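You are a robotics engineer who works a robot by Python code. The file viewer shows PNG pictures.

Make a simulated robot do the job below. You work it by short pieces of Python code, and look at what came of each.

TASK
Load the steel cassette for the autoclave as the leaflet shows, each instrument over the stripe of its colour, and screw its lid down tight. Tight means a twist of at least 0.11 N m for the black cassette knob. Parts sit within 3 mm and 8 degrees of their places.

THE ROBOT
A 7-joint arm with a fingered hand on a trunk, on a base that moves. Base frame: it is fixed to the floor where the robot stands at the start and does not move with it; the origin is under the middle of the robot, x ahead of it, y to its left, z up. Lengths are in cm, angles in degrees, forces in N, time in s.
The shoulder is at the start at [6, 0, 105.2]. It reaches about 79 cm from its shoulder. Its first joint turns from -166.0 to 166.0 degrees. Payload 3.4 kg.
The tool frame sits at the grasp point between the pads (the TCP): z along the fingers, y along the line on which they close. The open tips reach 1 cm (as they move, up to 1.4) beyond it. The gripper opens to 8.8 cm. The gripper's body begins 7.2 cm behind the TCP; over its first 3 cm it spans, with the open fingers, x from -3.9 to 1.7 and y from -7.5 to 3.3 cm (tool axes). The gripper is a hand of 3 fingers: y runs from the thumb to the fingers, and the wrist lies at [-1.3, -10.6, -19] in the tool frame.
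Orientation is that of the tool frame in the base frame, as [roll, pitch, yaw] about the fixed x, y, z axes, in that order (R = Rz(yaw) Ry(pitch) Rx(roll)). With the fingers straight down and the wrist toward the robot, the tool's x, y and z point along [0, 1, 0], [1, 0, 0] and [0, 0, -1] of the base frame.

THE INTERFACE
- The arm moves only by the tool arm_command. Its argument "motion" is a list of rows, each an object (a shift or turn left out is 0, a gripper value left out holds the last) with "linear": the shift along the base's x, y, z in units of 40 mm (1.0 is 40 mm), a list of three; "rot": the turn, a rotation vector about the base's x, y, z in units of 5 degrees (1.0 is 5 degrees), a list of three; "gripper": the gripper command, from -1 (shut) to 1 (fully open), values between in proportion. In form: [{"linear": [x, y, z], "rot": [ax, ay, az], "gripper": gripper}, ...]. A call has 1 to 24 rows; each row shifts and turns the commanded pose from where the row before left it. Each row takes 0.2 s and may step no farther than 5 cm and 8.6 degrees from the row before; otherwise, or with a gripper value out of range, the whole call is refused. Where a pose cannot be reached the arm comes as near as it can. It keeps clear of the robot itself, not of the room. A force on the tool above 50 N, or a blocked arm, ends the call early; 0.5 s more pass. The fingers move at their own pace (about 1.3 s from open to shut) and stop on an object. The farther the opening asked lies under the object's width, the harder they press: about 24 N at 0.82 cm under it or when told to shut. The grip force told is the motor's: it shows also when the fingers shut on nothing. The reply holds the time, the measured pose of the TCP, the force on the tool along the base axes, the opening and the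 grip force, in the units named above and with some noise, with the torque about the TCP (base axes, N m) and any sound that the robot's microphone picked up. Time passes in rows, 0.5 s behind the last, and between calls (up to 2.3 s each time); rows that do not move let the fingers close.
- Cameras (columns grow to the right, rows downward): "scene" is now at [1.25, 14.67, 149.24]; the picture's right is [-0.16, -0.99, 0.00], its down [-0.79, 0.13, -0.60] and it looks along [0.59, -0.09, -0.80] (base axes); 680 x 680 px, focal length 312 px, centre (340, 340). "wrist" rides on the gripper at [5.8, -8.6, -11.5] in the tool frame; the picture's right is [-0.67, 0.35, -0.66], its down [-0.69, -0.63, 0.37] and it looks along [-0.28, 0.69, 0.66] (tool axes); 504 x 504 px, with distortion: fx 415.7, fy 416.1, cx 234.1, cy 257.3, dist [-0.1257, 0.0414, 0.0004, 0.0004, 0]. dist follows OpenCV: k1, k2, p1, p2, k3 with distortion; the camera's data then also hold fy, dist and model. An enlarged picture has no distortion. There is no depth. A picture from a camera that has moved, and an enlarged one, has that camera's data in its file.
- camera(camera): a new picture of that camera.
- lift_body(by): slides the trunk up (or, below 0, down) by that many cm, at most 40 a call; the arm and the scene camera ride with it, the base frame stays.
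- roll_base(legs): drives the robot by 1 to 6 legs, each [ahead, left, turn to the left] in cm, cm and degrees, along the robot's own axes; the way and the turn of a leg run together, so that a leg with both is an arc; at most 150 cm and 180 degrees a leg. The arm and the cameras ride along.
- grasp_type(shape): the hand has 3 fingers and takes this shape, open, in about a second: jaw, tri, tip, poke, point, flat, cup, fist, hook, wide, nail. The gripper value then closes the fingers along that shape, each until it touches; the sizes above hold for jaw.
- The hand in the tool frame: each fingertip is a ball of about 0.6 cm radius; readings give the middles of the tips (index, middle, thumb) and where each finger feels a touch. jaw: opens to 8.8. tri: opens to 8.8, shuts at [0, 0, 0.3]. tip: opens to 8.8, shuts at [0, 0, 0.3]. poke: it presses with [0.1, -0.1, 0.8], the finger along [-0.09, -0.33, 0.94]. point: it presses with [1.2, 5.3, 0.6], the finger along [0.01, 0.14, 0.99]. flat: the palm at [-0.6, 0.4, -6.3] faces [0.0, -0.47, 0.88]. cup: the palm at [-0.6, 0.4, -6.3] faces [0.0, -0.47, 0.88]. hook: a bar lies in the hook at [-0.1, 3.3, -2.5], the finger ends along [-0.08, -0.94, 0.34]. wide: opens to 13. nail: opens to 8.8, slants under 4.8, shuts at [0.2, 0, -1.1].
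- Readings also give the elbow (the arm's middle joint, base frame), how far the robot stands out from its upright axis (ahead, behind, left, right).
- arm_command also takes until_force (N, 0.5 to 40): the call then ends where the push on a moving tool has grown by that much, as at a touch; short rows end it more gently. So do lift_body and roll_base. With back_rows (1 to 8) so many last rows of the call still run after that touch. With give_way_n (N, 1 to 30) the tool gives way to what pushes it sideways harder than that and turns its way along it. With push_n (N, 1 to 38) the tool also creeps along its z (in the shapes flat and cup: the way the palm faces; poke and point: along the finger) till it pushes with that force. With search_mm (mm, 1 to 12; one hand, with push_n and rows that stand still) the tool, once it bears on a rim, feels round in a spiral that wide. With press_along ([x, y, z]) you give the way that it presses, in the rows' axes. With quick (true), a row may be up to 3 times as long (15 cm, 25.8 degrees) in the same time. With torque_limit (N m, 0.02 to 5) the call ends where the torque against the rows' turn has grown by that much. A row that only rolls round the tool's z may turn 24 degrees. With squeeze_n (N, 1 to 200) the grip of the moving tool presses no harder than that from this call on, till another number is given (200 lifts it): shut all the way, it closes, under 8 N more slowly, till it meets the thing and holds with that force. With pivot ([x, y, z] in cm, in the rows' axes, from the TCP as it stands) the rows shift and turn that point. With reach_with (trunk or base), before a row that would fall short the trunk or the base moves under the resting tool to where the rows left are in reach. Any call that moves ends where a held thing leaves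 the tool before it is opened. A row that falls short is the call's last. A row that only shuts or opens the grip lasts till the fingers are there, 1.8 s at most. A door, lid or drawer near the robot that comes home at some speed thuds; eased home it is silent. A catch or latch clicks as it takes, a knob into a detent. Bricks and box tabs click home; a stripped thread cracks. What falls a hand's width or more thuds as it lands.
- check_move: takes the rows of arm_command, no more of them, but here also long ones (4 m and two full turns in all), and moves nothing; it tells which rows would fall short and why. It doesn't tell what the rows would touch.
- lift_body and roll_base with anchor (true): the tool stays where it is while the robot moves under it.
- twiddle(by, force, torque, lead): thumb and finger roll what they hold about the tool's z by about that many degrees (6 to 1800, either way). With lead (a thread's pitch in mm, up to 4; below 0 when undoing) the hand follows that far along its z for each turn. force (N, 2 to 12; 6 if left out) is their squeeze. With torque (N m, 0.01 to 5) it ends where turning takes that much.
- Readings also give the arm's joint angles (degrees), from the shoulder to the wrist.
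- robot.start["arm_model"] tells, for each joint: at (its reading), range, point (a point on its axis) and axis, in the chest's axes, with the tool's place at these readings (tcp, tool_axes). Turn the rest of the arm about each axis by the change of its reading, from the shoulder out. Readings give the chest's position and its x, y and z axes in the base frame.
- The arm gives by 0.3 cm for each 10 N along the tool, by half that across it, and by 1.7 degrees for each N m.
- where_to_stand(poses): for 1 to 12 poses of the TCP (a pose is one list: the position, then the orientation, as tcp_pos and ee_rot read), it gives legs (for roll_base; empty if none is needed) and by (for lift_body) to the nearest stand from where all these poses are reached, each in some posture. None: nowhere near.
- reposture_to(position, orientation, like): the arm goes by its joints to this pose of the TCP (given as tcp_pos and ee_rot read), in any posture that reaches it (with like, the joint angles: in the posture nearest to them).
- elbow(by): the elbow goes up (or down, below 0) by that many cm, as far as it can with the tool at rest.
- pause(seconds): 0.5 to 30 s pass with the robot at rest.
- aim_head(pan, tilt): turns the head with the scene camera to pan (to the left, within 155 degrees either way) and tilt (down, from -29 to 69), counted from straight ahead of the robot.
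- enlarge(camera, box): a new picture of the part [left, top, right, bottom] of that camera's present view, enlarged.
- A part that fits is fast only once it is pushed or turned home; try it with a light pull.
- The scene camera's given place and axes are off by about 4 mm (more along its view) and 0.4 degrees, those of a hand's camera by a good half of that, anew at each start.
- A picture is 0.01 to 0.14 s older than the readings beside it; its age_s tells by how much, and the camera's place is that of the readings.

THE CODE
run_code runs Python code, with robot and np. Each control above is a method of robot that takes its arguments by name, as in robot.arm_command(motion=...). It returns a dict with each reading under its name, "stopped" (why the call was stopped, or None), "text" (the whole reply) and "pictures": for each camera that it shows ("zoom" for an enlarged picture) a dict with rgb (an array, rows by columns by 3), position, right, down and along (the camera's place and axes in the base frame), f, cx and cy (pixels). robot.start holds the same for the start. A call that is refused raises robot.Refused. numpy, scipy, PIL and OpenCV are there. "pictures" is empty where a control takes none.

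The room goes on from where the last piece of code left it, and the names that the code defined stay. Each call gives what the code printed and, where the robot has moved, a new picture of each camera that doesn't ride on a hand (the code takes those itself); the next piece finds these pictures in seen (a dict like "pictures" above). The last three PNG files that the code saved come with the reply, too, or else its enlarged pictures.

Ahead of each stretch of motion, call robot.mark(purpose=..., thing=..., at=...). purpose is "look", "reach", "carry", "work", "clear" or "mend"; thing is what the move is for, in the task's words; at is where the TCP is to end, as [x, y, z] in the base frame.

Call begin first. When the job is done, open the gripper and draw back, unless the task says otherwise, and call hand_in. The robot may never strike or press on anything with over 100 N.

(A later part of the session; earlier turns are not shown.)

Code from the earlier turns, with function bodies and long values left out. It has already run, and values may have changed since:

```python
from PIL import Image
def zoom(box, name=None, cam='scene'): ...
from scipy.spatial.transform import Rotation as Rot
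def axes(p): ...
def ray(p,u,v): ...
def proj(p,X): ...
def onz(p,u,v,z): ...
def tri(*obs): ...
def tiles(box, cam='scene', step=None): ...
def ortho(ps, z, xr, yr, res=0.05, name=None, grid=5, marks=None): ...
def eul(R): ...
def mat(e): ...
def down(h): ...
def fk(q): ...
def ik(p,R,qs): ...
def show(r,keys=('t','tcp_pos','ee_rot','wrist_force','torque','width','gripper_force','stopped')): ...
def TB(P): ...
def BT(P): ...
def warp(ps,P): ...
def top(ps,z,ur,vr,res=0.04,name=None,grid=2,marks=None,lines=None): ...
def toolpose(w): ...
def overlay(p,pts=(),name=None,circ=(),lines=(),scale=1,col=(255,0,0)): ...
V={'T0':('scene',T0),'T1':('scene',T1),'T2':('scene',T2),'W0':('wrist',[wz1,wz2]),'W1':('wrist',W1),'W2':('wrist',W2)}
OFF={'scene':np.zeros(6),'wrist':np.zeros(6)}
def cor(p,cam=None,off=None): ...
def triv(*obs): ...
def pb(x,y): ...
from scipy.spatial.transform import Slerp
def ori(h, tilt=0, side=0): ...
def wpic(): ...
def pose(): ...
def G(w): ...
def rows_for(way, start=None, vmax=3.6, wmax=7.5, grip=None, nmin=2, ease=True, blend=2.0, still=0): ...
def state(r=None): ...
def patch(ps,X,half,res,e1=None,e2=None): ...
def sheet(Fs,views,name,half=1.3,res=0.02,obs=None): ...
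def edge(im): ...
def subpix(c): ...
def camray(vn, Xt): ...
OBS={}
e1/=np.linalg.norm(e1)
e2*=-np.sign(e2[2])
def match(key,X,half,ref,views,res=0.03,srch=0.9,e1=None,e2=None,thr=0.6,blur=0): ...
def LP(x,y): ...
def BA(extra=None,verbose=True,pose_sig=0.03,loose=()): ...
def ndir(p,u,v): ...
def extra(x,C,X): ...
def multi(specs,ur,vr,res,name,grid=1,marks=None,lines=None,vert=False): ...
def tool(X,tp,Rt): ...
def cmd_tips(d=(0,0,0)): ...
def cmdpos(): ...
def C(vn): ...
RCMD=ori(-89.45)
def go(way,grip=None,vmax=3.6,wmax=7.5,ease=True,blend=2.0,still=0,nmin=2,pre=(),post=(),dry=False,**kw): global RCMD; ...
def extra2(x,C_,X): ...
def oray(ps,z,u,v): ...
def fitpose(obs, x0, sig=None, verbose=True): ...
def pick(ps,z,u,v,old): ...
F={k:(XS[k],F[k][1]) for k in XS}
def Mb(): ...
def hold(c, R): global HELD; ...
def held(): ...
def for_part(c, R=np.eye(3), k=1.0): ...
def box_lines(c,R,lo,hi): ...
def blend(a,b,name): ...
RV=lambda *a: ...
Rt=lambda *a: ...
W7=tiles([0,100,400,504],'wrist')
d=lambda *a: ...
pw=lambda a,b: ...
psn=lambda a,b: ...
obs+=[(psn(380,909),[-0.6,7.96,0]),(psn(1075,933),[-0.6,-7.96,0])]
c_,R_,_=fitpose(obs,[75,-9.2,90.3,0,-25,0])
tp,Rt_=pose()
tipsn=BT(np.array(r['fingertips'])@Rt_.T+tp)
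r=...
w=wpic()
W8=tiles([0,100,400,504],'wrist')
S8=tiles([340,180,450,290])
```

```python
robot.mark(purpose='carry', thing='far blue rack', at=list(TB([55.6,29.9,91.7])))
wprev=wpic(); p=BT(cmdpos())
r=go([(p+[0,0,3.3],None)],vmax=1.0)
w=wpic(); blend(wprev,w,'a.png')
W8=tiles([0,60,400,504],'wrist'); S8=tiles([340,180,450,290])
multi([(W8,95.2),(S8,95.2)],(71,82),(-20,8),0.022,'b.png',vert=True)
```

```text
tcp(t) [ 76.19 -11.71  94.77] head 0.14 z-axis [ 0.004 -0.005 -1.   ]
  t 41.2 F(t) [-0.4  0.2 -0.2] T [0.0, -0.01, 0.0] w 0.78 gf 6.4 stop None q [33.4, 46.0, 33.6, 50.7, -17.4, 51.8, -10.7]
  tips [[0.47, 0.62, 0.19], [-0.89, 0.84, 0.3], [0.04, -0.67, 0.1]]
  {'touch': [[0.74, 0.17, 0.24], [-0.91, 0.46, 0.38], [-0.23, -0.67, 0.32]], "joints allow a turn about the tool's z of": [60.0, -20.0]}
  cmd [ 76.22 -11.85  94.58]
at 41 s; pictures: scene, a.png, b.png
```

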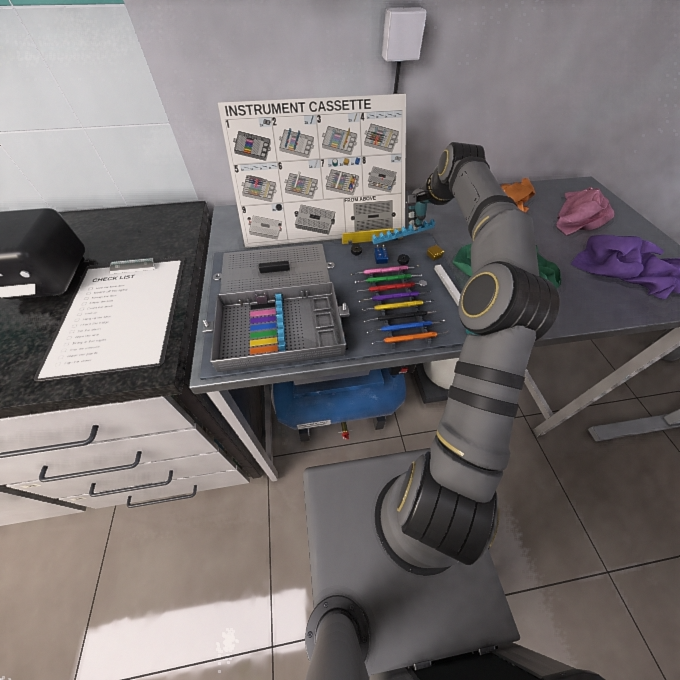

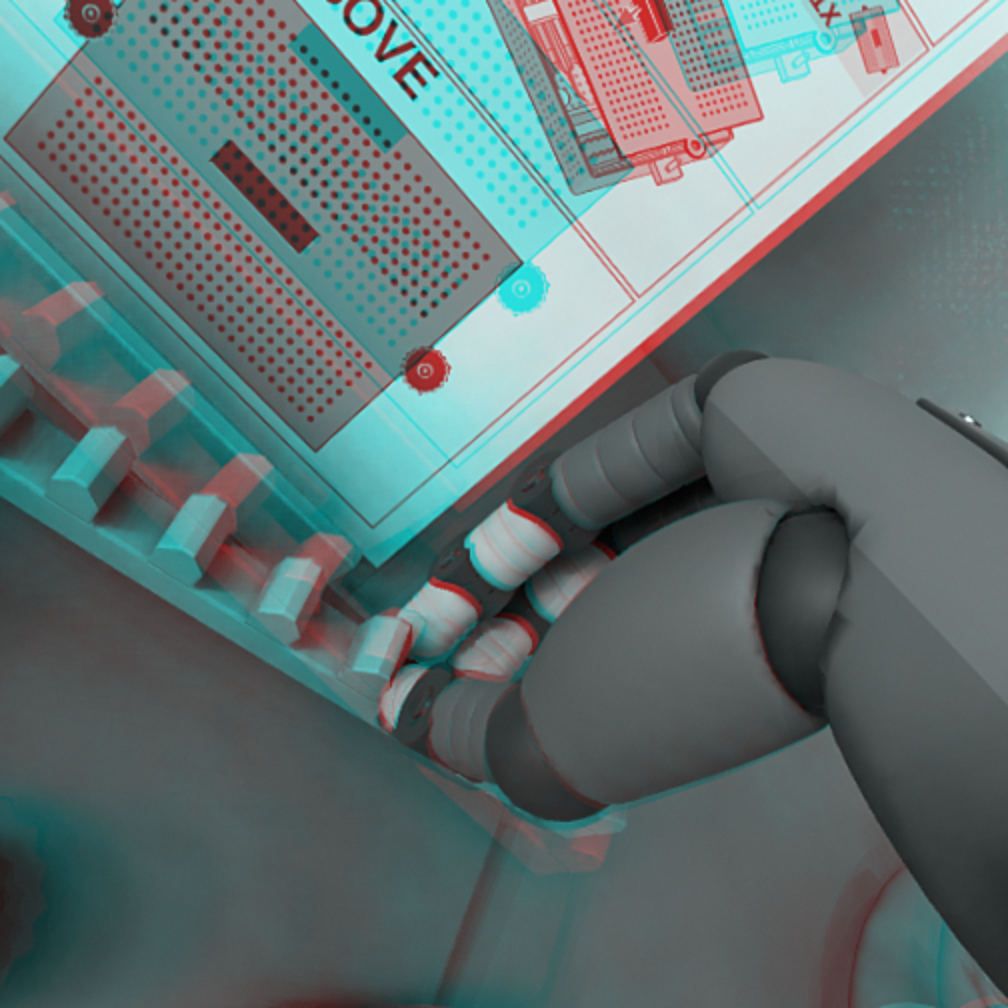

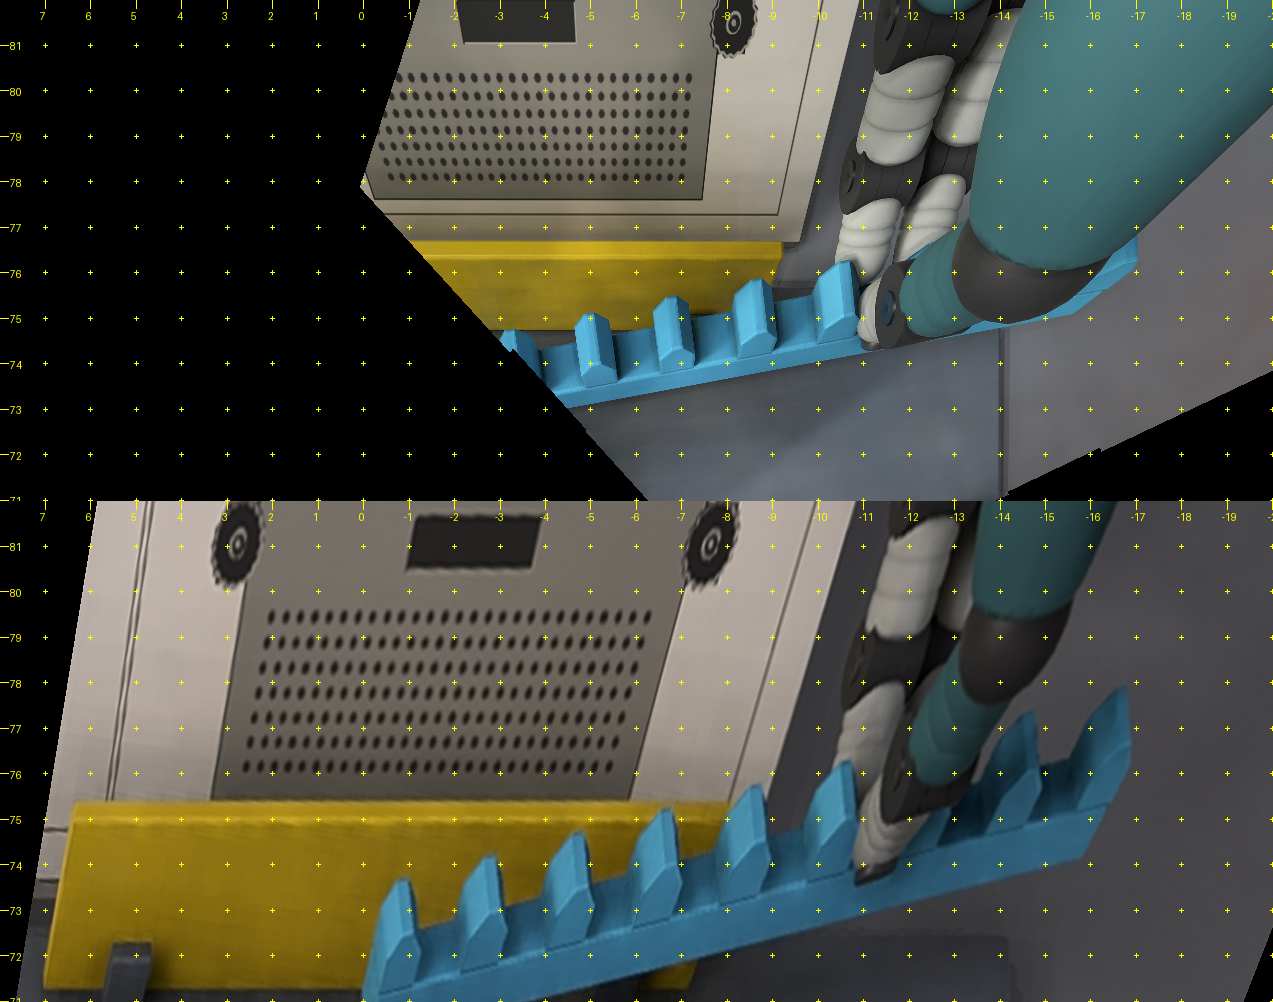

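```python
pw=lambda a,b: oray(W8,95.2,82-b*.022,8-a*.022)
psn=lambda a,b: oray(S8,95.2,82-(b-500)*.022,8-a*.022)
obs=[]
for k,n,f_ in [(2,(595,357),(590,314)),(1,(676,342),(671,297)),(0,(757,326),(756,279)),(-1,(840,311),(843,262))]:
    obs+=[(pw(*n),[0.57*-1,1.9*k,1.97]),(pw(*f_),[0.57,1.9*k,1.97])]
for k,f_ in [(4,(402,879)),(3,(490,856)),(2,(578,833)),(1,(667,809)),(0,(756,785)),(-1,(846,761)),(-3,(1029,712)),(-4,(1121,688))]:
    obs+=[(psn(*f_),[0.57,1.9*k,1.97])]
obs+=[(psn(1084,856),[-0.6,-7.96,0]),(psn(600,974),[-0.6,0,0],[0,1,0]),(pw(600,402),[-0.6,0,0],[0,1,0]),(pw(1075,314),[-0.6,-7.96,0])]
c_,R_,_=fitpose(obs,[75,-9.2,93,0,0,0])
print(Rot.from_matrix(R_).as_euler('yxz',degrees=True),[c_+R_@[0,b,0] for b in (-7.9,7.9)])
tp,Rt_=pose(); tipsn=BT(np.array(r['fingertips'])@Rt_.T+tp); print(tipsn,(tipsn-c_)@R_)
```

```text
fit [75.62 -8.96 93.02 -5.78 -3.51  7.49] sd [0.03 0.01 0.02 0.16 0.74 0.16] max res 0.194
[-3.131 -5.994  7.34 ] [array([ 76.621, -16.749,  93.843]), array([74.614, -1.164, 92.194])]
[[ 76.808 -11.235  94.579]
 [ 77.032 -12.595  94.477]
 [ 75.518 -11.668  94.666]] [[ 0.959 -2.562  1.25 ]
 [ 0.994 -3.921  1.002]
 [-0.37  -2.834  1.381]]
at 41 s; pictures: none, as the robot has not moved
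```

```python
hold(c_,R_)
Rg=RV(0,0,90)
a=for_part([52.7,29.78,94.5],Rg,k=0); print(a[0],BT(a[1][:,1]),BT(a[1][:,2]))
p=BT(cmdpos())
mid=Slerp([0,1],Rot.from_matrix([RCMD,a[1]]))
way=[(p+[-2,0.5,3.8],None),((64,9,100),mid(0.55).as_matrix()),(a[0]+[0.5,-2,3],a[1]),a]
go(way,dry=True,vmax=3,wmax=6.5)
r=go(way,vmax=3,wmax=6.5,still=1,squeeze_n=13,pre=[{'gripper':-1}])
c_,R_=held()
w=wpic(); Image.fromarray(w['rgb']).save('a.png')
W9=tiles([0,0,400,504],'wrist'); S9=tiles([195,260,320,380]); V['W9']=('wrist',W9)
multi([(S9,96.45),(W9,96.45)],(43,63),(24,35),0.022,'b.png')
```

```text
[55.667 30.073 95.935] [ 0.125  0.99  -0.063] [-0.099 -0.051 -0.994]
20 every row is in reach
fingertips at the last pose, as now bent (base frame): [[47.6, 41.6, 95.8], [48.9, 42.0, 95.5], [48.2, 40.3, 95.9]]
tcp(t) [55.58 29.94 96.11] head 82.84 z-axis [-0.096 -0.046 -0.994]
  t 46.6 F(t) [-0.1  0.  -0.5] T [0.01, -0.04, -0.01] w 0.52 gf 9.4 stop None q [19.1, 35.9, 63.6, 78.5, -4.1, 63.0, -46.5]
  tips [[0.59, 0.47, 0.22], [-0.89, 0.84, 0.3], [0.03, -0.52, 0.24]]
  {'touch': [[0.69, 0.24, 0.27], [-0.98, 0.58, 0.48], [-0.19, -0.73, 0.57]], "joints allow a turn about the tool's z of": [150.0, -50.0]}
  cmd [55.66 30.09 96.  ]
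  held at [52.61 29.65 94.67] rot [ 0.14 -0.33 90.04]
at 47 s; pictures: scene, a.png, b.png
```

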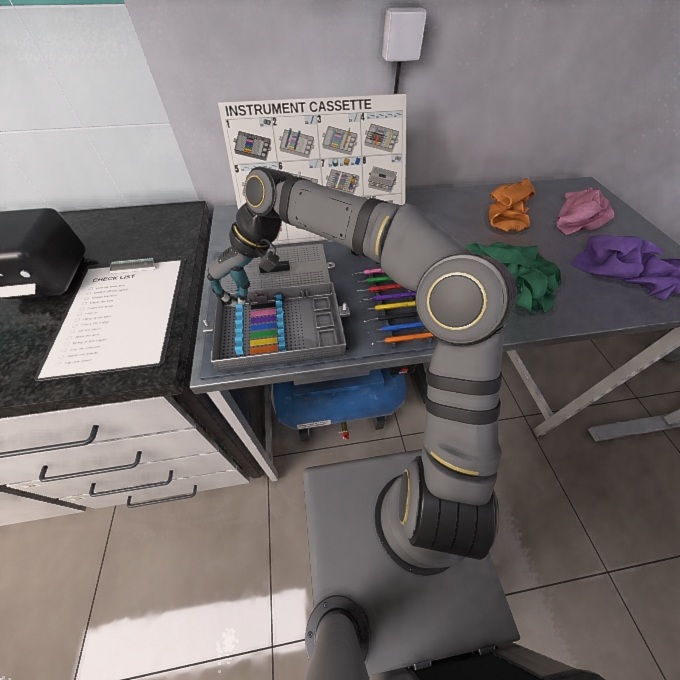

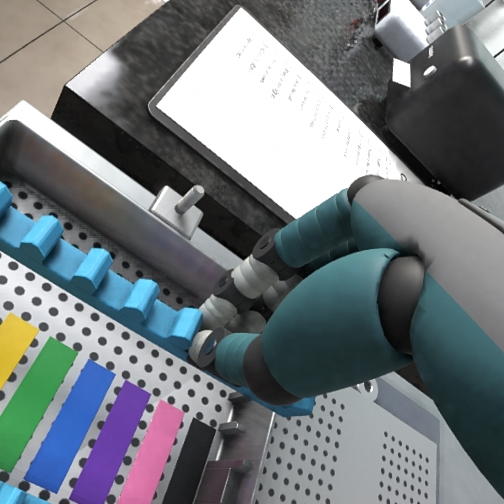

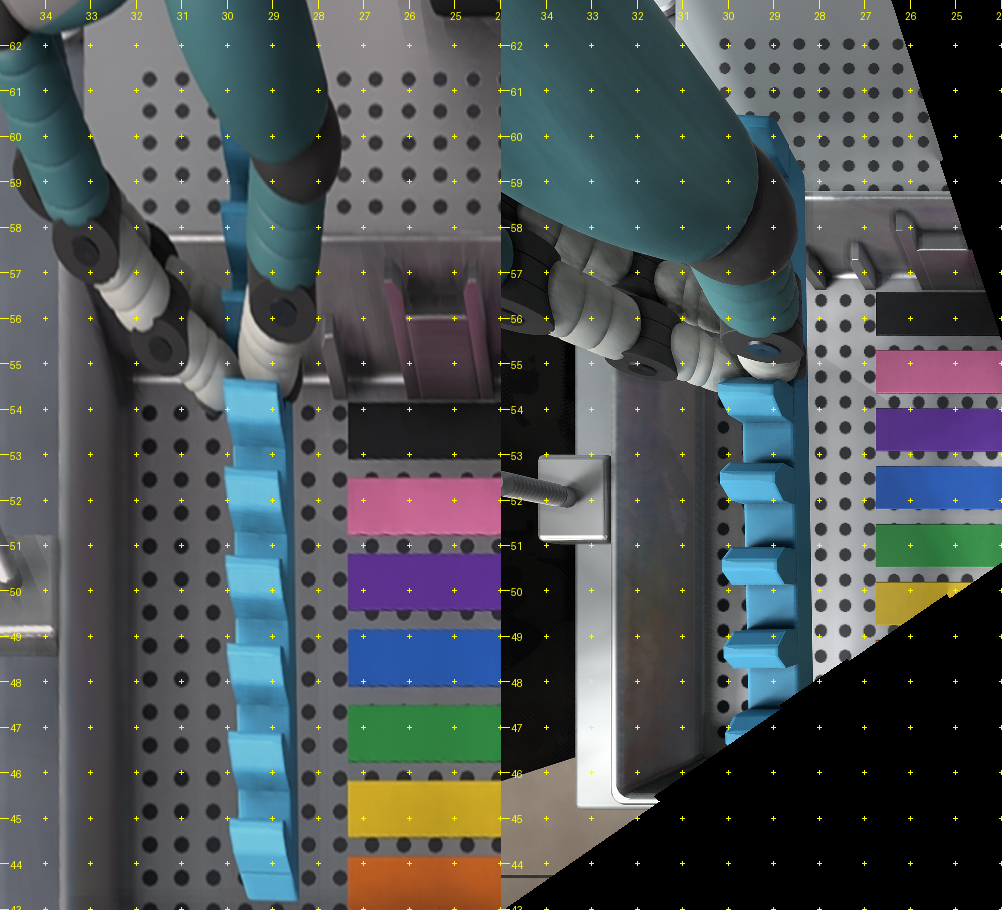

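```python
pw=lambda a,b: oray(W9,96.45,63-b*.022,35-(a-500)*.022)
psn=lambda a,b: oray(S9,96.45,63-b*.022,35-a*.022)
obs=[]
for k,l,rr in [(1,(719,387),(773,388)),(0,(720,478),(775,479)),(-1,(722,566),(777,567)),(-2,(724,654),(779,655))]:
    obs+=[(pw(*l),[1.9*k,0.57,1.97]),(pw(*rr),[1.9*k,-0.57,1.97])]
obs+=[(pw(768,118),[7.68,-0.57,1.97]),(pw(812,660),[0,-0.6,0],[1,0,0]),(pw(806,300),[0,-0.6,0],[1,0,0])]
for k,y,a,b in [(-4,819,230,283),(-3,733,228,281),(-2,645,227,280),(-1,557,226,279),(0,468,225,278),(1,379,223,276)]:
    obs+=[(psn(a,y-1),[1.9*k+0.08,0.58,1.97]),(psn(b,y+1),[1.9*k+0.08,-0.58,1.97])]
obs+=[(psn(222,290),[3.88,0.58,1.97]),(psn(221,202),[5.78,0.58,1.97]),(psn(247,899),[-7.96,0.6,0]),(psn(298,902),[-7.96,-0.6,0])]
c_,R_,s_=fitpose(obs,[52.7,29.7,94.6,0,0,0])
print(c_+R_@[7.96,0,0],c_+R_@[-7.96,0,0]); hold(c_,R_)
multi([(S9,90.34),(W9,90.34)],(43,63),(20,36),0.025,'b.png')
```

```text
fit [52.46 29.58 94.7   4.62 -0.99  0.61] sd [0.01 0.02 0.02 0.48 0.14 0.09] max res 0.045
[60.421 29.658 94.843] [44.504 29.5   94.561]
at 47 s; pictures: b.png
```

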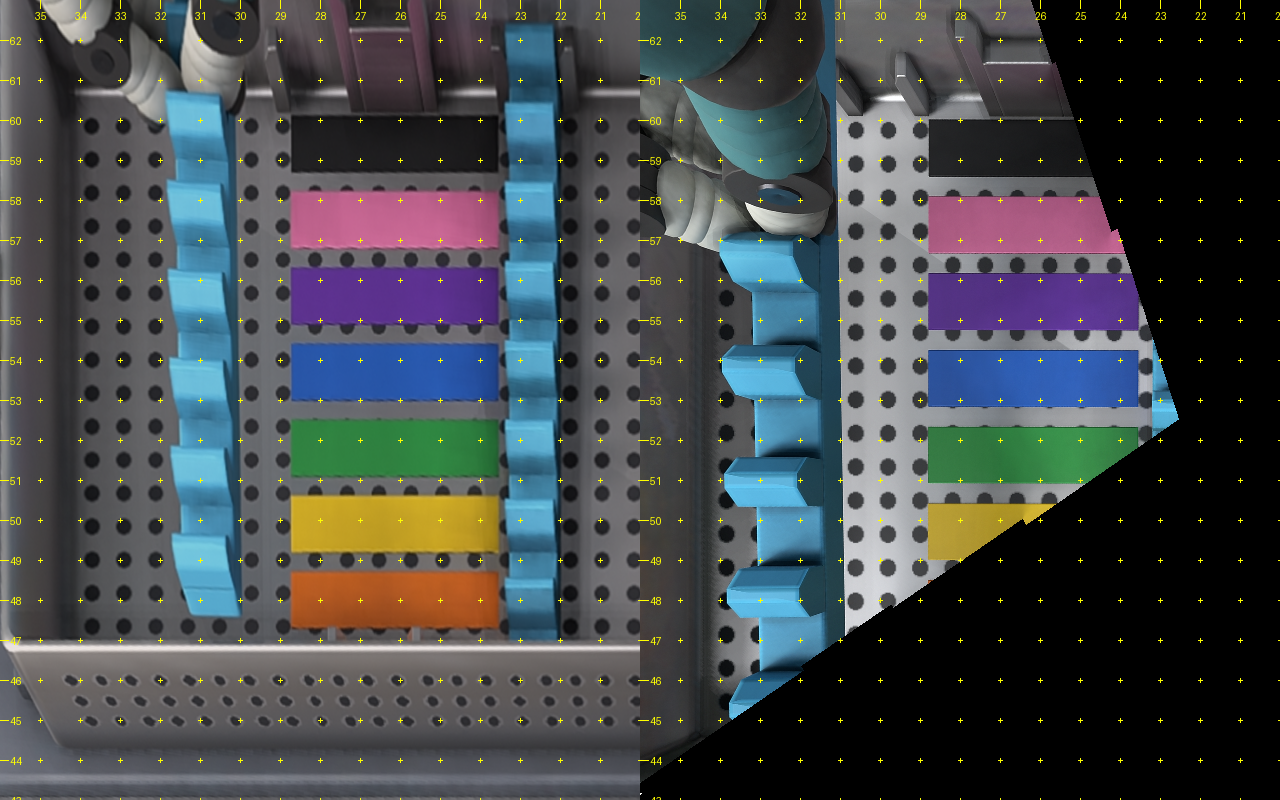

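```python
def addobs(key,ref,views,half=None,srch=0.4,e1=None,e2=None):
    old=dict(OBS.get(key,{})); X,h=F[key]
    # the feature is the point that the reference view's stored ray meets at the feature's plane
    p=cor(V[ref][1][0]); dd=BT(axes(p).T@old[ref]); o=BT(p['position']); n=np.array([0,0,1.]) if e1 is None else np.cross(e1,e2)
    X=o+dd*((X-o)@n)/(dd@n)
    info=match(key,X,half or h,ref,views,srch=srch,e1=e1,e2=e2); old.update(OBS[key]); OBS[key]=old; return info
for k in ('sb','se'): print(k,addobs(k,'T2',['W9'],0.8))
for k,X in [('sf',(58.45,28.75,90.34)),('sg',(50.85,28.75,90.34)),('sh',(56.55,28.75,90.34))]:
    print(k,match(k,np.array(X),0.6,'T2',['T0','W5','W9'],srch=0.35))
Rz=Rot.from_euler('z',-0.65,degrees=True).as_matrix(); e1n,e2n=Rz@e1,Rz@e2
V['W7']=('wrist',W7)
for k in ('lk2','lh'): print(k,addobs(k,'W2',['W7'],0.8,e1=e1n,e2=e2n))
def extra2(x,C_,X):
    zz=np.array([X[k][2] for k in X if k[0]=='s'])
    return np.r_[extra(x,C_,X),(zz-zz.mean())/0.02,(X['lidc1'][2]-90.25)/0.1]
x,XS=BA(extra2,loose=('T1','W1'),pose_sig=0.04)
for k in XS:
    if k[0]=='s' or k in('mirror','knobR','lidc1'): print(k,XS[k])
```

```text
sb {'W9': (np.float32(-0.07), np.float32(0.17), 0.76)}
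se {'W9': (np.float32(-0.07), np.float32(0.2), 0.82)}
sf {'T0': (np.float32(0.06), np.float32(-0.01), 1.0), 'W9': (np.float32(-0.04), np.float32(0.14), 0.76)}
sg {'T0': (np.float32(0.07), np.float32(-0.02), 1.0), 'W9': (np.float32(-0.06), np.float32(0.2), 0.62)}
sh {'T0': (np.float32(0.06), np.float32(-0.02), 0.99), 'W9': (np.float32(-0.05), np.float32(0.19), 0.65)}
lk2 {'W7': (np.float32(-0.05), np.float32(0.03), 1.0)}
lh {}
scene [ 0.039 -0.103 -0.118 -0.099  0.221 -0.397] [0.138 0.122 0.079 0.1   0.107 0.075]
wrist [-0.032 -0.035 -0.007  0.118  0.225  0.038] [0.049 0.044 0.065 0.092 0.103 0.089]
base [ 0.02   0.085 -0.041]
{'T0': [-0.02, -0.0, 0.0], 'T1': [0.14, 0.06, -0.06], 'T2': [0.02, 0.01, 0.0], 'W0': [0.02, 0.0, 0.0], 'W1': [0.21, 0.14, -0.14], 'W2': [0.01, 0.0, 0.02], 'W3': [0.05, 0.04, -0.03], 'W4': [-0.0, -0.0, -0.0], 'W5': [-0.02, -0.01, 0.0], 'W7': [0.01, 0.0, 0.01], 'W9': [0.03, -0.01, -0.01]}
rms 0.017110313401335706 []
knobR [68.836 -7.368 91.511]
mirror [59.751 -9.226 91.465]
st1 [56.465 28.742 90.339]
st2 [51.051 23.579 90.34 ]
lidc1 [77.662 33.874 90.241]
sa [56.555 23.594 90.332]
sb [54.522 28.808 90.34 ]
sc [50.716 23.586 90.34 ]
sd [48.81  23.585 90.341]
se [52.605 28.051 90.343]
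sf [58.372 28.772 90.337]
sg [50.745 28.762 90.344]
sh [56.448 28.77  90.341]
at 47 s; pictures: none, as the robot has not moved
```

```python
oldS,oldW=OFF['scene'].copy(),OFF['wrist'].copy()
OFF['scene']=x[:6].copy(); OFF['wrist']=x[6:12].copy(); BO=x[12:15].copy(); F={k:(XS[k],F[k][1]) for k in XS}
pw=lambda a,b: pick(W9,96.45,63-b*.022,35-(a-500)*.022,oldW)
psn=lambda a,b: pick(S9,96.45,63-b*.022,35-a*.022,oldS)
obs=[]
for k,l,rr in [(1,(719,387),(773,388)),(0,(720,478),(775,479)),(-1,(722,566),(777,567)),(-2,(724,654),(779,655))]:
    obs+=[(pw(*l),[1.9*k,0.57,1.97]),(pw(*rr),[1.9*k,-0.57,1.97])]
obs+=[(pw(768,118),[7.68,-0.57,1.97]),(pw(812,660),[0,-0.6,0],[1,0,0]),(pw(806,300),[0,-0.6,0],[1,0,0])]
for k,y,a,b in [(-4,819,230,283),(-3,733,228,281),(-2,645,227,280),(-1,557,226,279),(0,468,225,278),(1,379,223,276)]:
    obs+=[(psn(a,y-1),[1.9*k+0.08,0.58,1.97]),(psn(b,y+1),[1.9*k+0.08,-0.58,1.97])]
obs+=[(psn(222,290),[3.88,0.58,1.97]),(psn(221,202),[5.78,0.58,1.97]),(psn(247,899),[-7.96,0.6,0]),(psn(298,902),[-7.96,-0.6,0])]
c_,R_,s_=fitpose(obs,[52.7,29.7,94.6,0,0,0]); hold(c_,R_)
a=for_part([52.67,29.8,93.9],RV(1,0,0),k=0.6); print(a[0])
r=go([a],vmax=0.4,wmax=1.8,ease=False,blend=0.1,still=1,until_force=3)
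c_,R_=held(); print(c_+R_@[7.96,0,0],c_+R_@[-7.96,0,0])
overlay(cor(zoom([0,160,200,360],None,'wrist')),name='b.png',lines=box_lines(c_,R_,(-7.96,-.6,0),(7.96,.6,0.92)))
overlay(cor(zoom([205,285,285,365])),name='c.png',lines=box_lines(c_,R_,(-7.96,-.6,0),(7.96,.6,0.92)));
```

```text
fit [52.55 29.63 94.54  4.27 -1.5   0.55] sd [0.01 0.02 0.02 0.48 0.14 0.09] max res 0.084
[55.792 30.26  95.305]
tcp(t) [55.65 30.24 95.25] head 82.44 z-axis [-0.12  -0.097 -0.988]
  t 47.5 F(t) [ 0.2 -1.3 -0.5] T [0.0, 0.0, 0.02] w 0.52 gf 9.3 stop None q [14.9, 37.0, 60.8, 75.9, -6.6, 65.4, -43.6]
  tips [[0.59, 0.47, 0.22], [-0.89, 0.84, 0.3], [0.03, -0.52, 0.24]]
  {'touch': [[0.71, 0.16, 0.29], [-0.97, 0.55, 0.42], [-0.2, -0.68, 0.61]], "joints allow a turn about the tool's z of": [150.0, -50.0]}
  cmd [55.8  30.27 95.3 ]
  held at [52.59 29.88 93.76] rot [ 1.25 -0.2   0.06]
[60.548 29.884 93.791] [44.628 29.868 93.736]
at 47 s; pictures: scene, b.png, c.png
```

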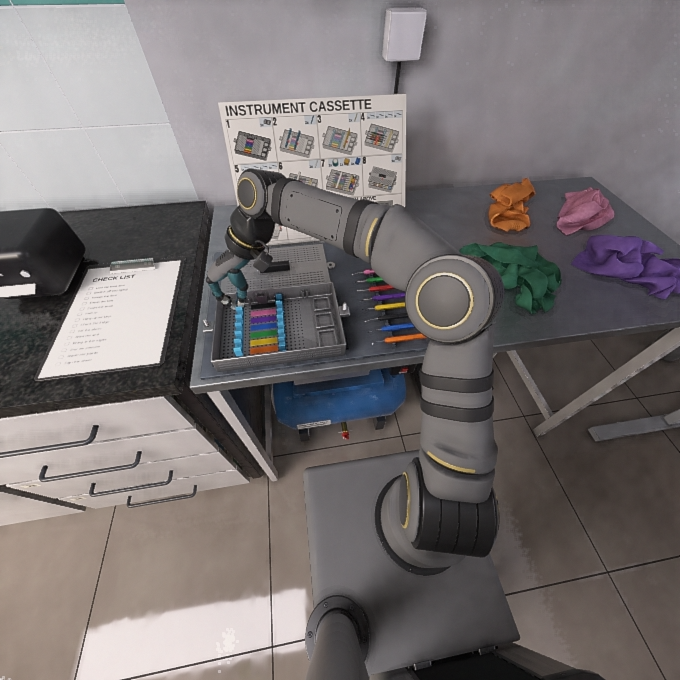

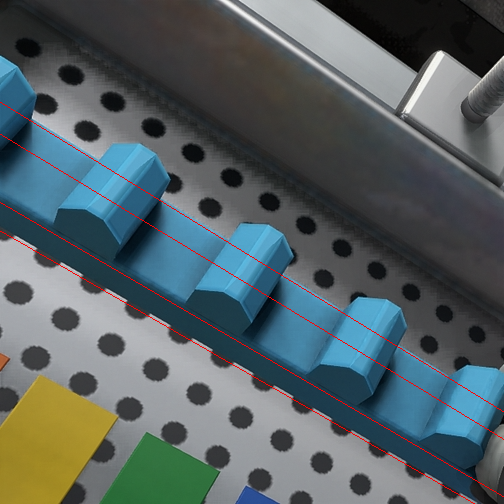

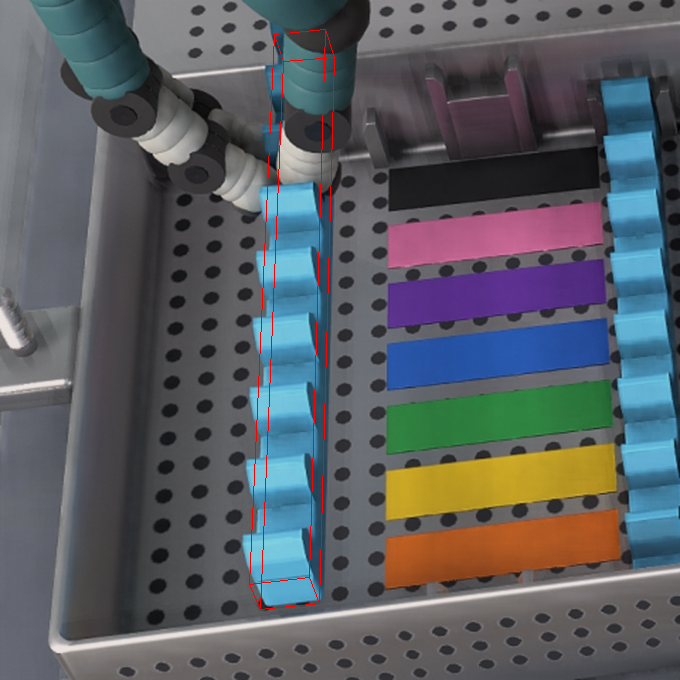

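```python
def rk(name1='b.png',name2='c.png'):
    c_,R_=held(); print('  ends',(c_+R_@[7.96,0,0]).round(2),(c_+R_@[-7.96,0,0]).round(2))
    L=box_lines(c_,R_,(-7.96,-.6,0),(7.96,.6,0.92))+[[TB(c_+R_@[1.9*k,s,1.97]) for s in(-.57,.57)] for k in range(-4,5)]
    overlay(cor(zoom([0,150,330,480],None,'wrist')),name=name1,lines=L,scale=2)
    overlay(cor(zoom([205,285,285,365])),name=name2,lines=L)
a=for_part([52.68,29.82,93.7],RV(1,0,0),k=0.9); b=for_part([52.68,29.82,92.1],RV(1,0,0),k=0.9)
r=go([a,b],vmax=0.4,wmax=1.8,ease=False,blend=0.05,still=1,until_force=3); rk()
```

```text
tcp(t) [55.65 30.13 93.65] head 82.33 z-axis [-0.121 -0.107 -0.987]
  t 48.9 F(t) [ 0.4  0.8 -0.3] T [0.01, -0.03, 0.03] w 0.53 gf 8.9 stop None q [15.0, 37.7, 60.0, 78.1, -7.2, 63.1, -44.0]
  tips [[0.55, 0.55, 0.22], [-0.89, 0.84, 0.3], [0.03, -0.52, 0.24]]
  {'touch': [[0.75, 0.26, 0.28], [-1.03, 0.49, 0.39], [-0.19, -0.67, 0.6]], "joints allow a turn about the tool's z of": [150.0, -50.0]}
  cmd [55.86 30.22 93.6 ]
  held at [52.59 29.76 92.18] rot [ 0.65 -0.11 -0.05]
  ends [60.55 29.75 92.19] [44.63 29.77 92.16]
at 49 s; pictures: scene, b.png, c.png
```

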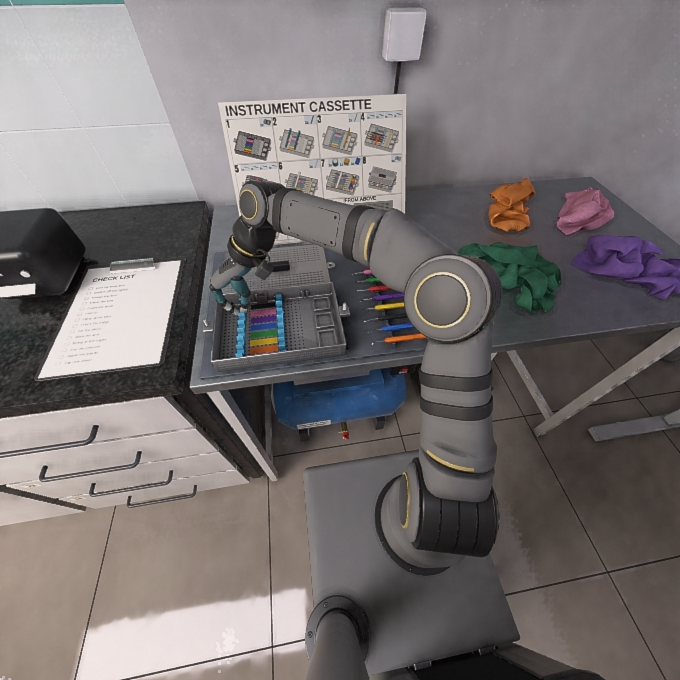

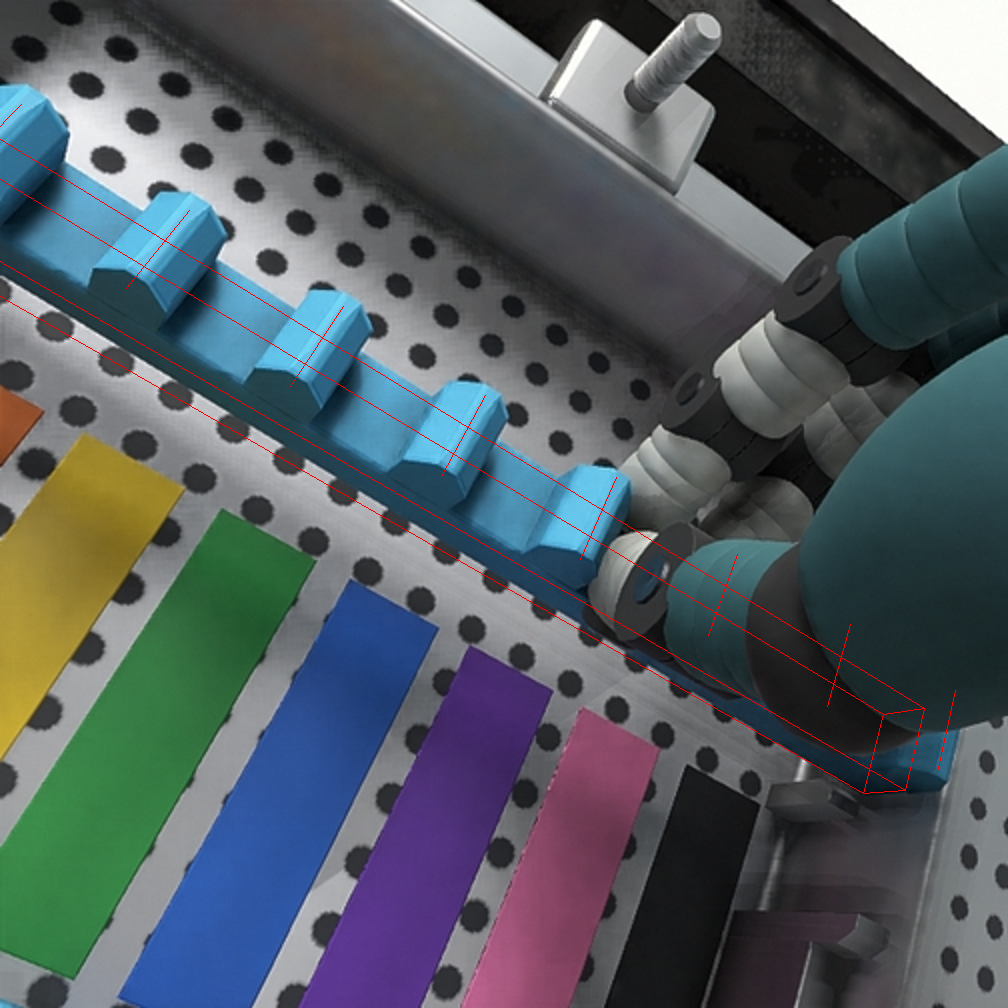

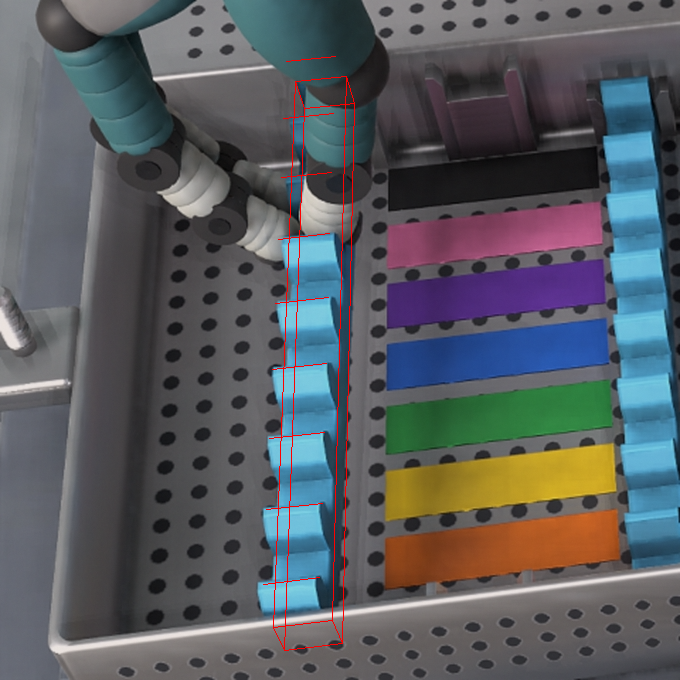

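```python
def pr(p,x,y,scale=1):
    o,dd=ray(cor(p),(x+0.5)/scale-0.5,(y+0.5)/scale-0.5); return BT(o),BT(dd)
zw=zoom([0,150,330,480],None,'wrist'); zs=zoom([205,285,285,365])
obs=[]
for k,rr,l in [(-2,(130,269),(181,193)),(-1,(293,371),(336,292)),(0,(443,463),(478,383)),(1,(580,546),(606,467))]:
    obs+=[(pr(zw,*l,2),[1.9*k,0.57,1.97]),(pr(zw,*rr,2),[1.9*k,-0.57,1.97])]
obs+=[(pr(zw,*q,2),[0,-0.6,0],[1,0,0]) for q in [(5,266),(300,447),(580,610),(800,750)]]+[(pr(zw,941,776,2),[7.6,-0.57,1.97])]
for k,l,rr in [(-4,(258,584),(316,578)),(-3,(263,510),(319,504)),(-2,(269,438),(325,432)),(-1,(274,369),(328,364)),(0,(279,302),(332,297)),(1,(284,238),(335,233))]:
    obs+=[(pr(zs,*l),[1.9*k+0.08,0.58,1.97]),(pr(zs,*rr),[1.9*k+0.08,-0.58,1.97])]
c_,R_,s_=fitpose(obs,[52.7,29.7,92.2,0,0,0]); hold(c_,R_); rk()
```

```text
fit [52.46 29.91 92.34  5.69 -0.64 -0.79] sd [0.01 0.02 0.02 0.5  0.18 0.1 ] max res 0.125
  held at [52.46 29.91 92.34] rot [ 5.69 -0.64 -0.79]
  ends [60.41 29.79 92.42] [44.5  30.02 92.25]
at 49 s; pictures: b.png, c.png
```

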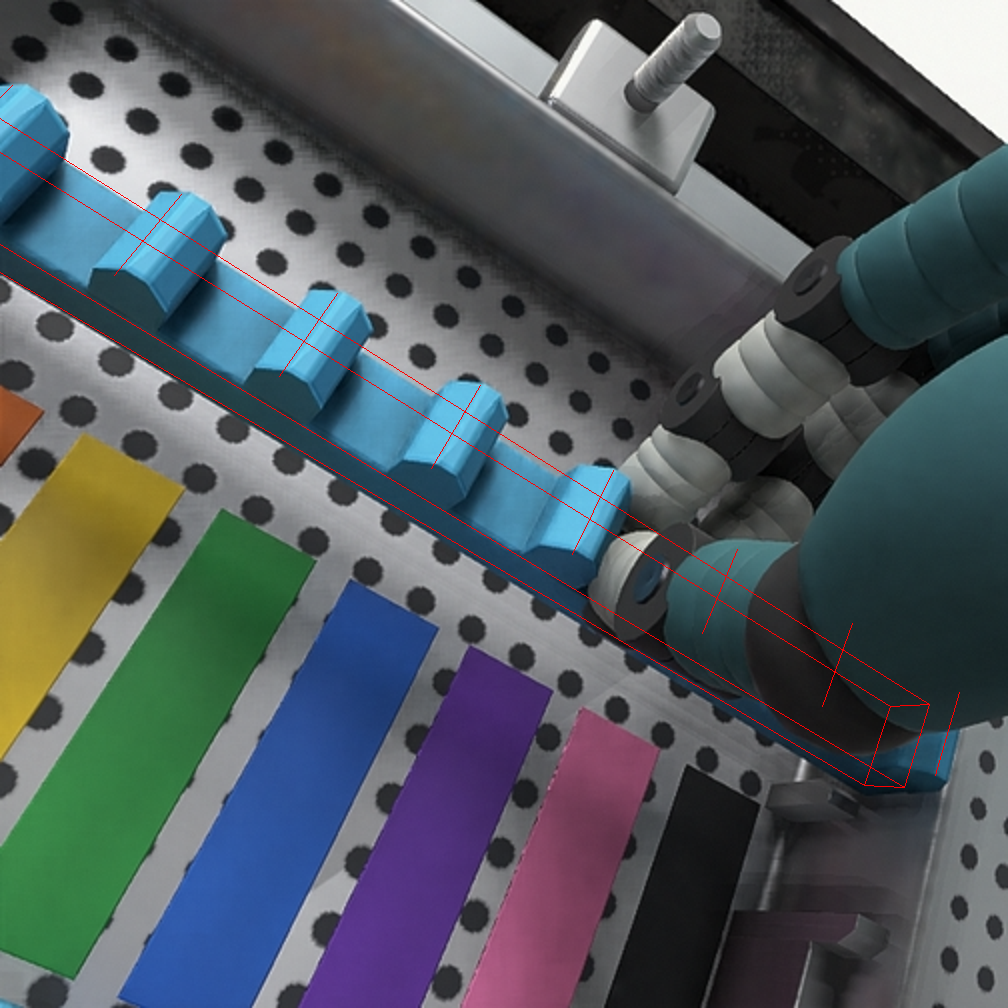

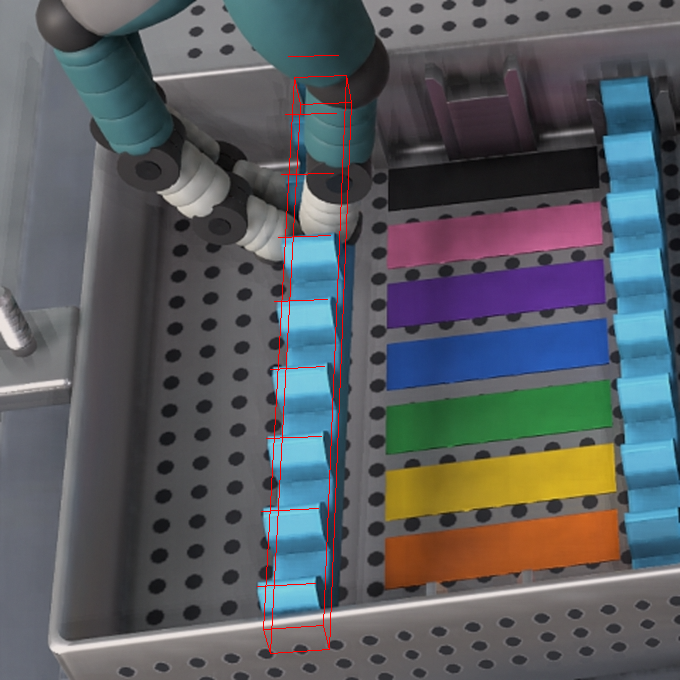

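```python
W10=tiles([0,150,400,504],'wrist'); S10=tiles([195,260,320,380]); V['W10']=('wrist',W10)
multi([(S10,90.34),(W10,90.34)],(43,63),(24,35),0.022,'a.png')
obs2=obs+[(pr(zs,*q),[0,-0.6,0],[1,0,0]) for q in [(354,250),(346,430),(338,600)]]
c2,R2_,s_=fitpose(obs2,[52.7,29.7,92.2,0,0,0])
multi([(S10,94.2),(W10,94.2)],(43,63),(24,35),0.022,'b.png')
```

```text
fit [52.45 29.83 92.34  3.51 -0.63 -0.76] sd [0.01 0.01 0.02 0.4  0.18 0.1 ] max res 0.157
at 49 s; pictures: a.png, b.png
```

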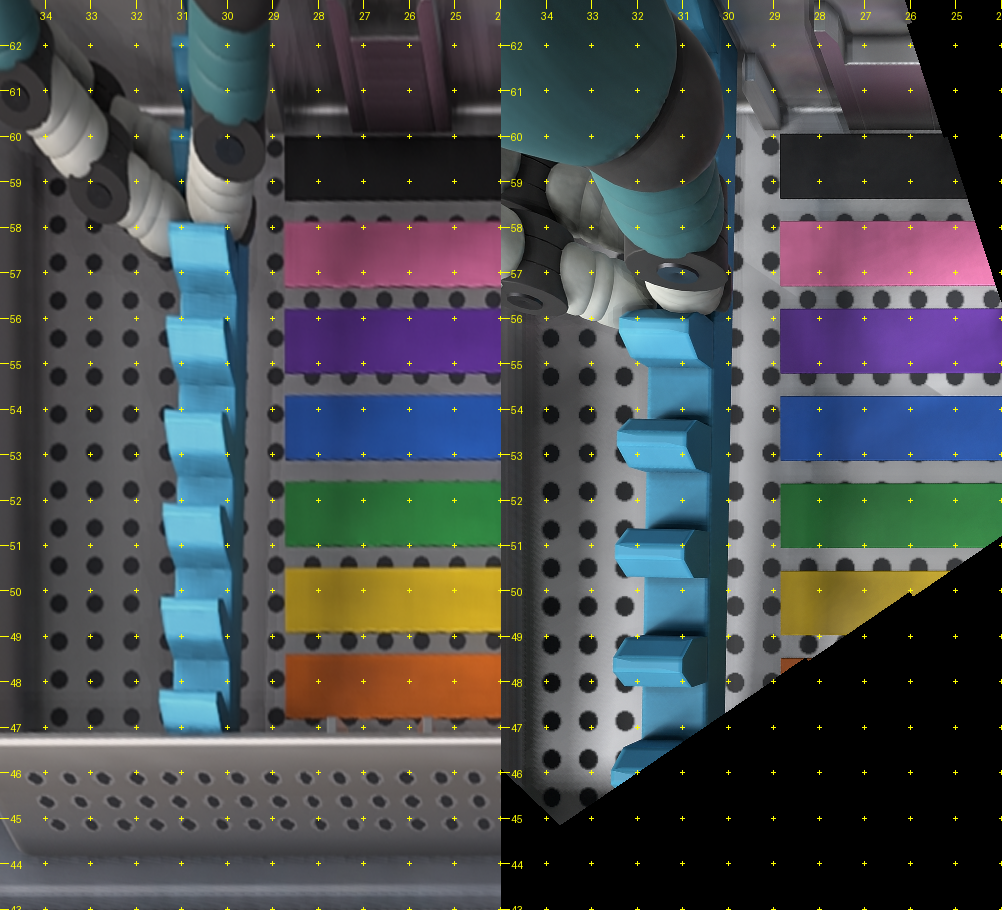

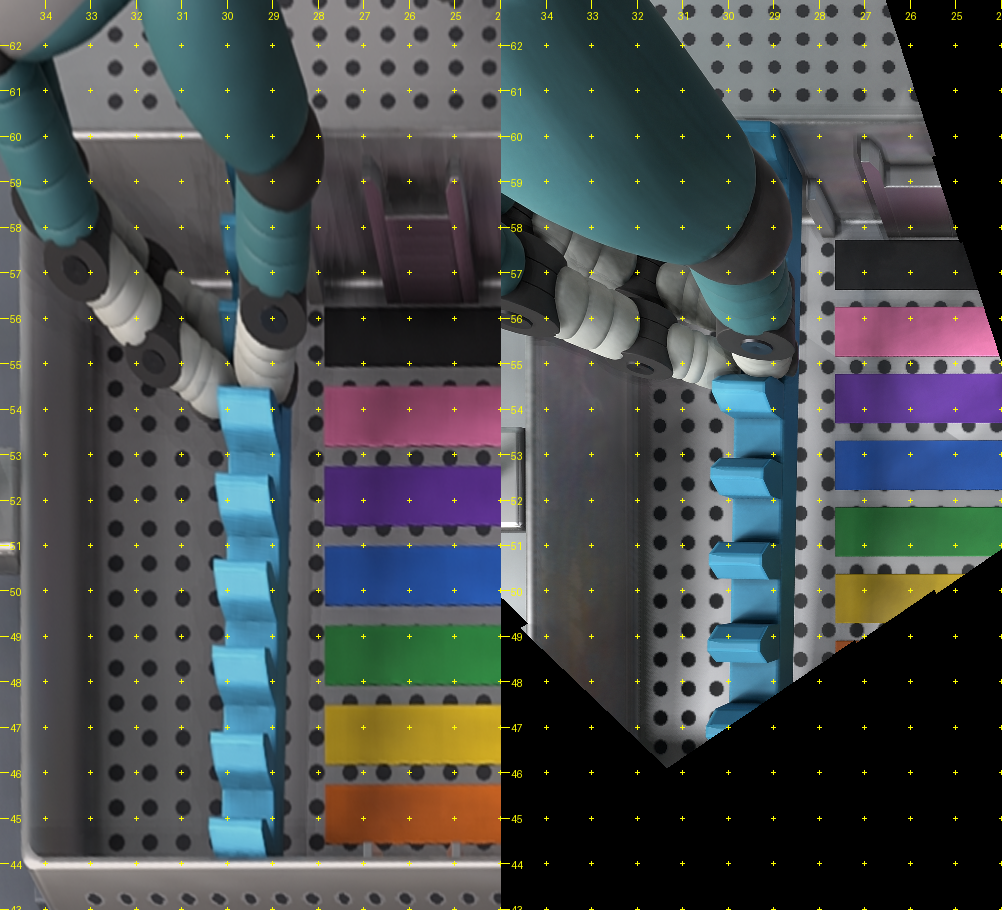

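```python
hold(c2+[0.03,-0.07,-0.05],RV(2.5,-0.6,-0.85))
a=for_part([52.65,29.78,92.2],RV(1.5,0,0),k=0.9); b=for_part([52.65,29.78,91.3],RV(1.5,0,0),k=0.9)
r=go([a,b],vmax=0.3,wmax=1,ease=False,blend=0.05,still=1,until_force=3); rk()
```

```text
tcp(t) [55.81 30.31 93.22] head 83.30 z-axis [-0.13  -0.122 -0.984]
  t 50.3 F(t) [-2.9 -0.5 -0.7] T [-0.03, 0.08, 0.02] w 0.5 gf 10.8 stop stopped in row 5: the force on the tool changed by as much as was asked; the commanded pose now lies on the row's line, as far along as the tool got q [13.1, 39.0, 59.0, 76.1, -8.1, 64.9, -44.1]
  tips [[0.56, 0.5, 0.21], [-0.91, 0.84, 0.28], [0.16, -0.59, 0.1]]
  {'touch': [[0.6, 0.23, 0.43], [-0.99, 0.45, 0.44], [-0.15, -0.64, 0.55]], "joints allow a turn about the tool's z of": [150.0, -50.0], 'stopped in row 5': "the force on the tool changed by as much as was asked; the commanded pose now lies on the row's line, as far along as the tool got"}
  cmd [56.03 30.27 93.29]
  held at [52.63 29.86 91.9 ] rot [ 1.73 -0.01  0.05]
  ends [60.59 29.87 91.9 ] [44.67 29.85 91.9 ]
at 50 s; pictures: scene, b.png, c.png
```

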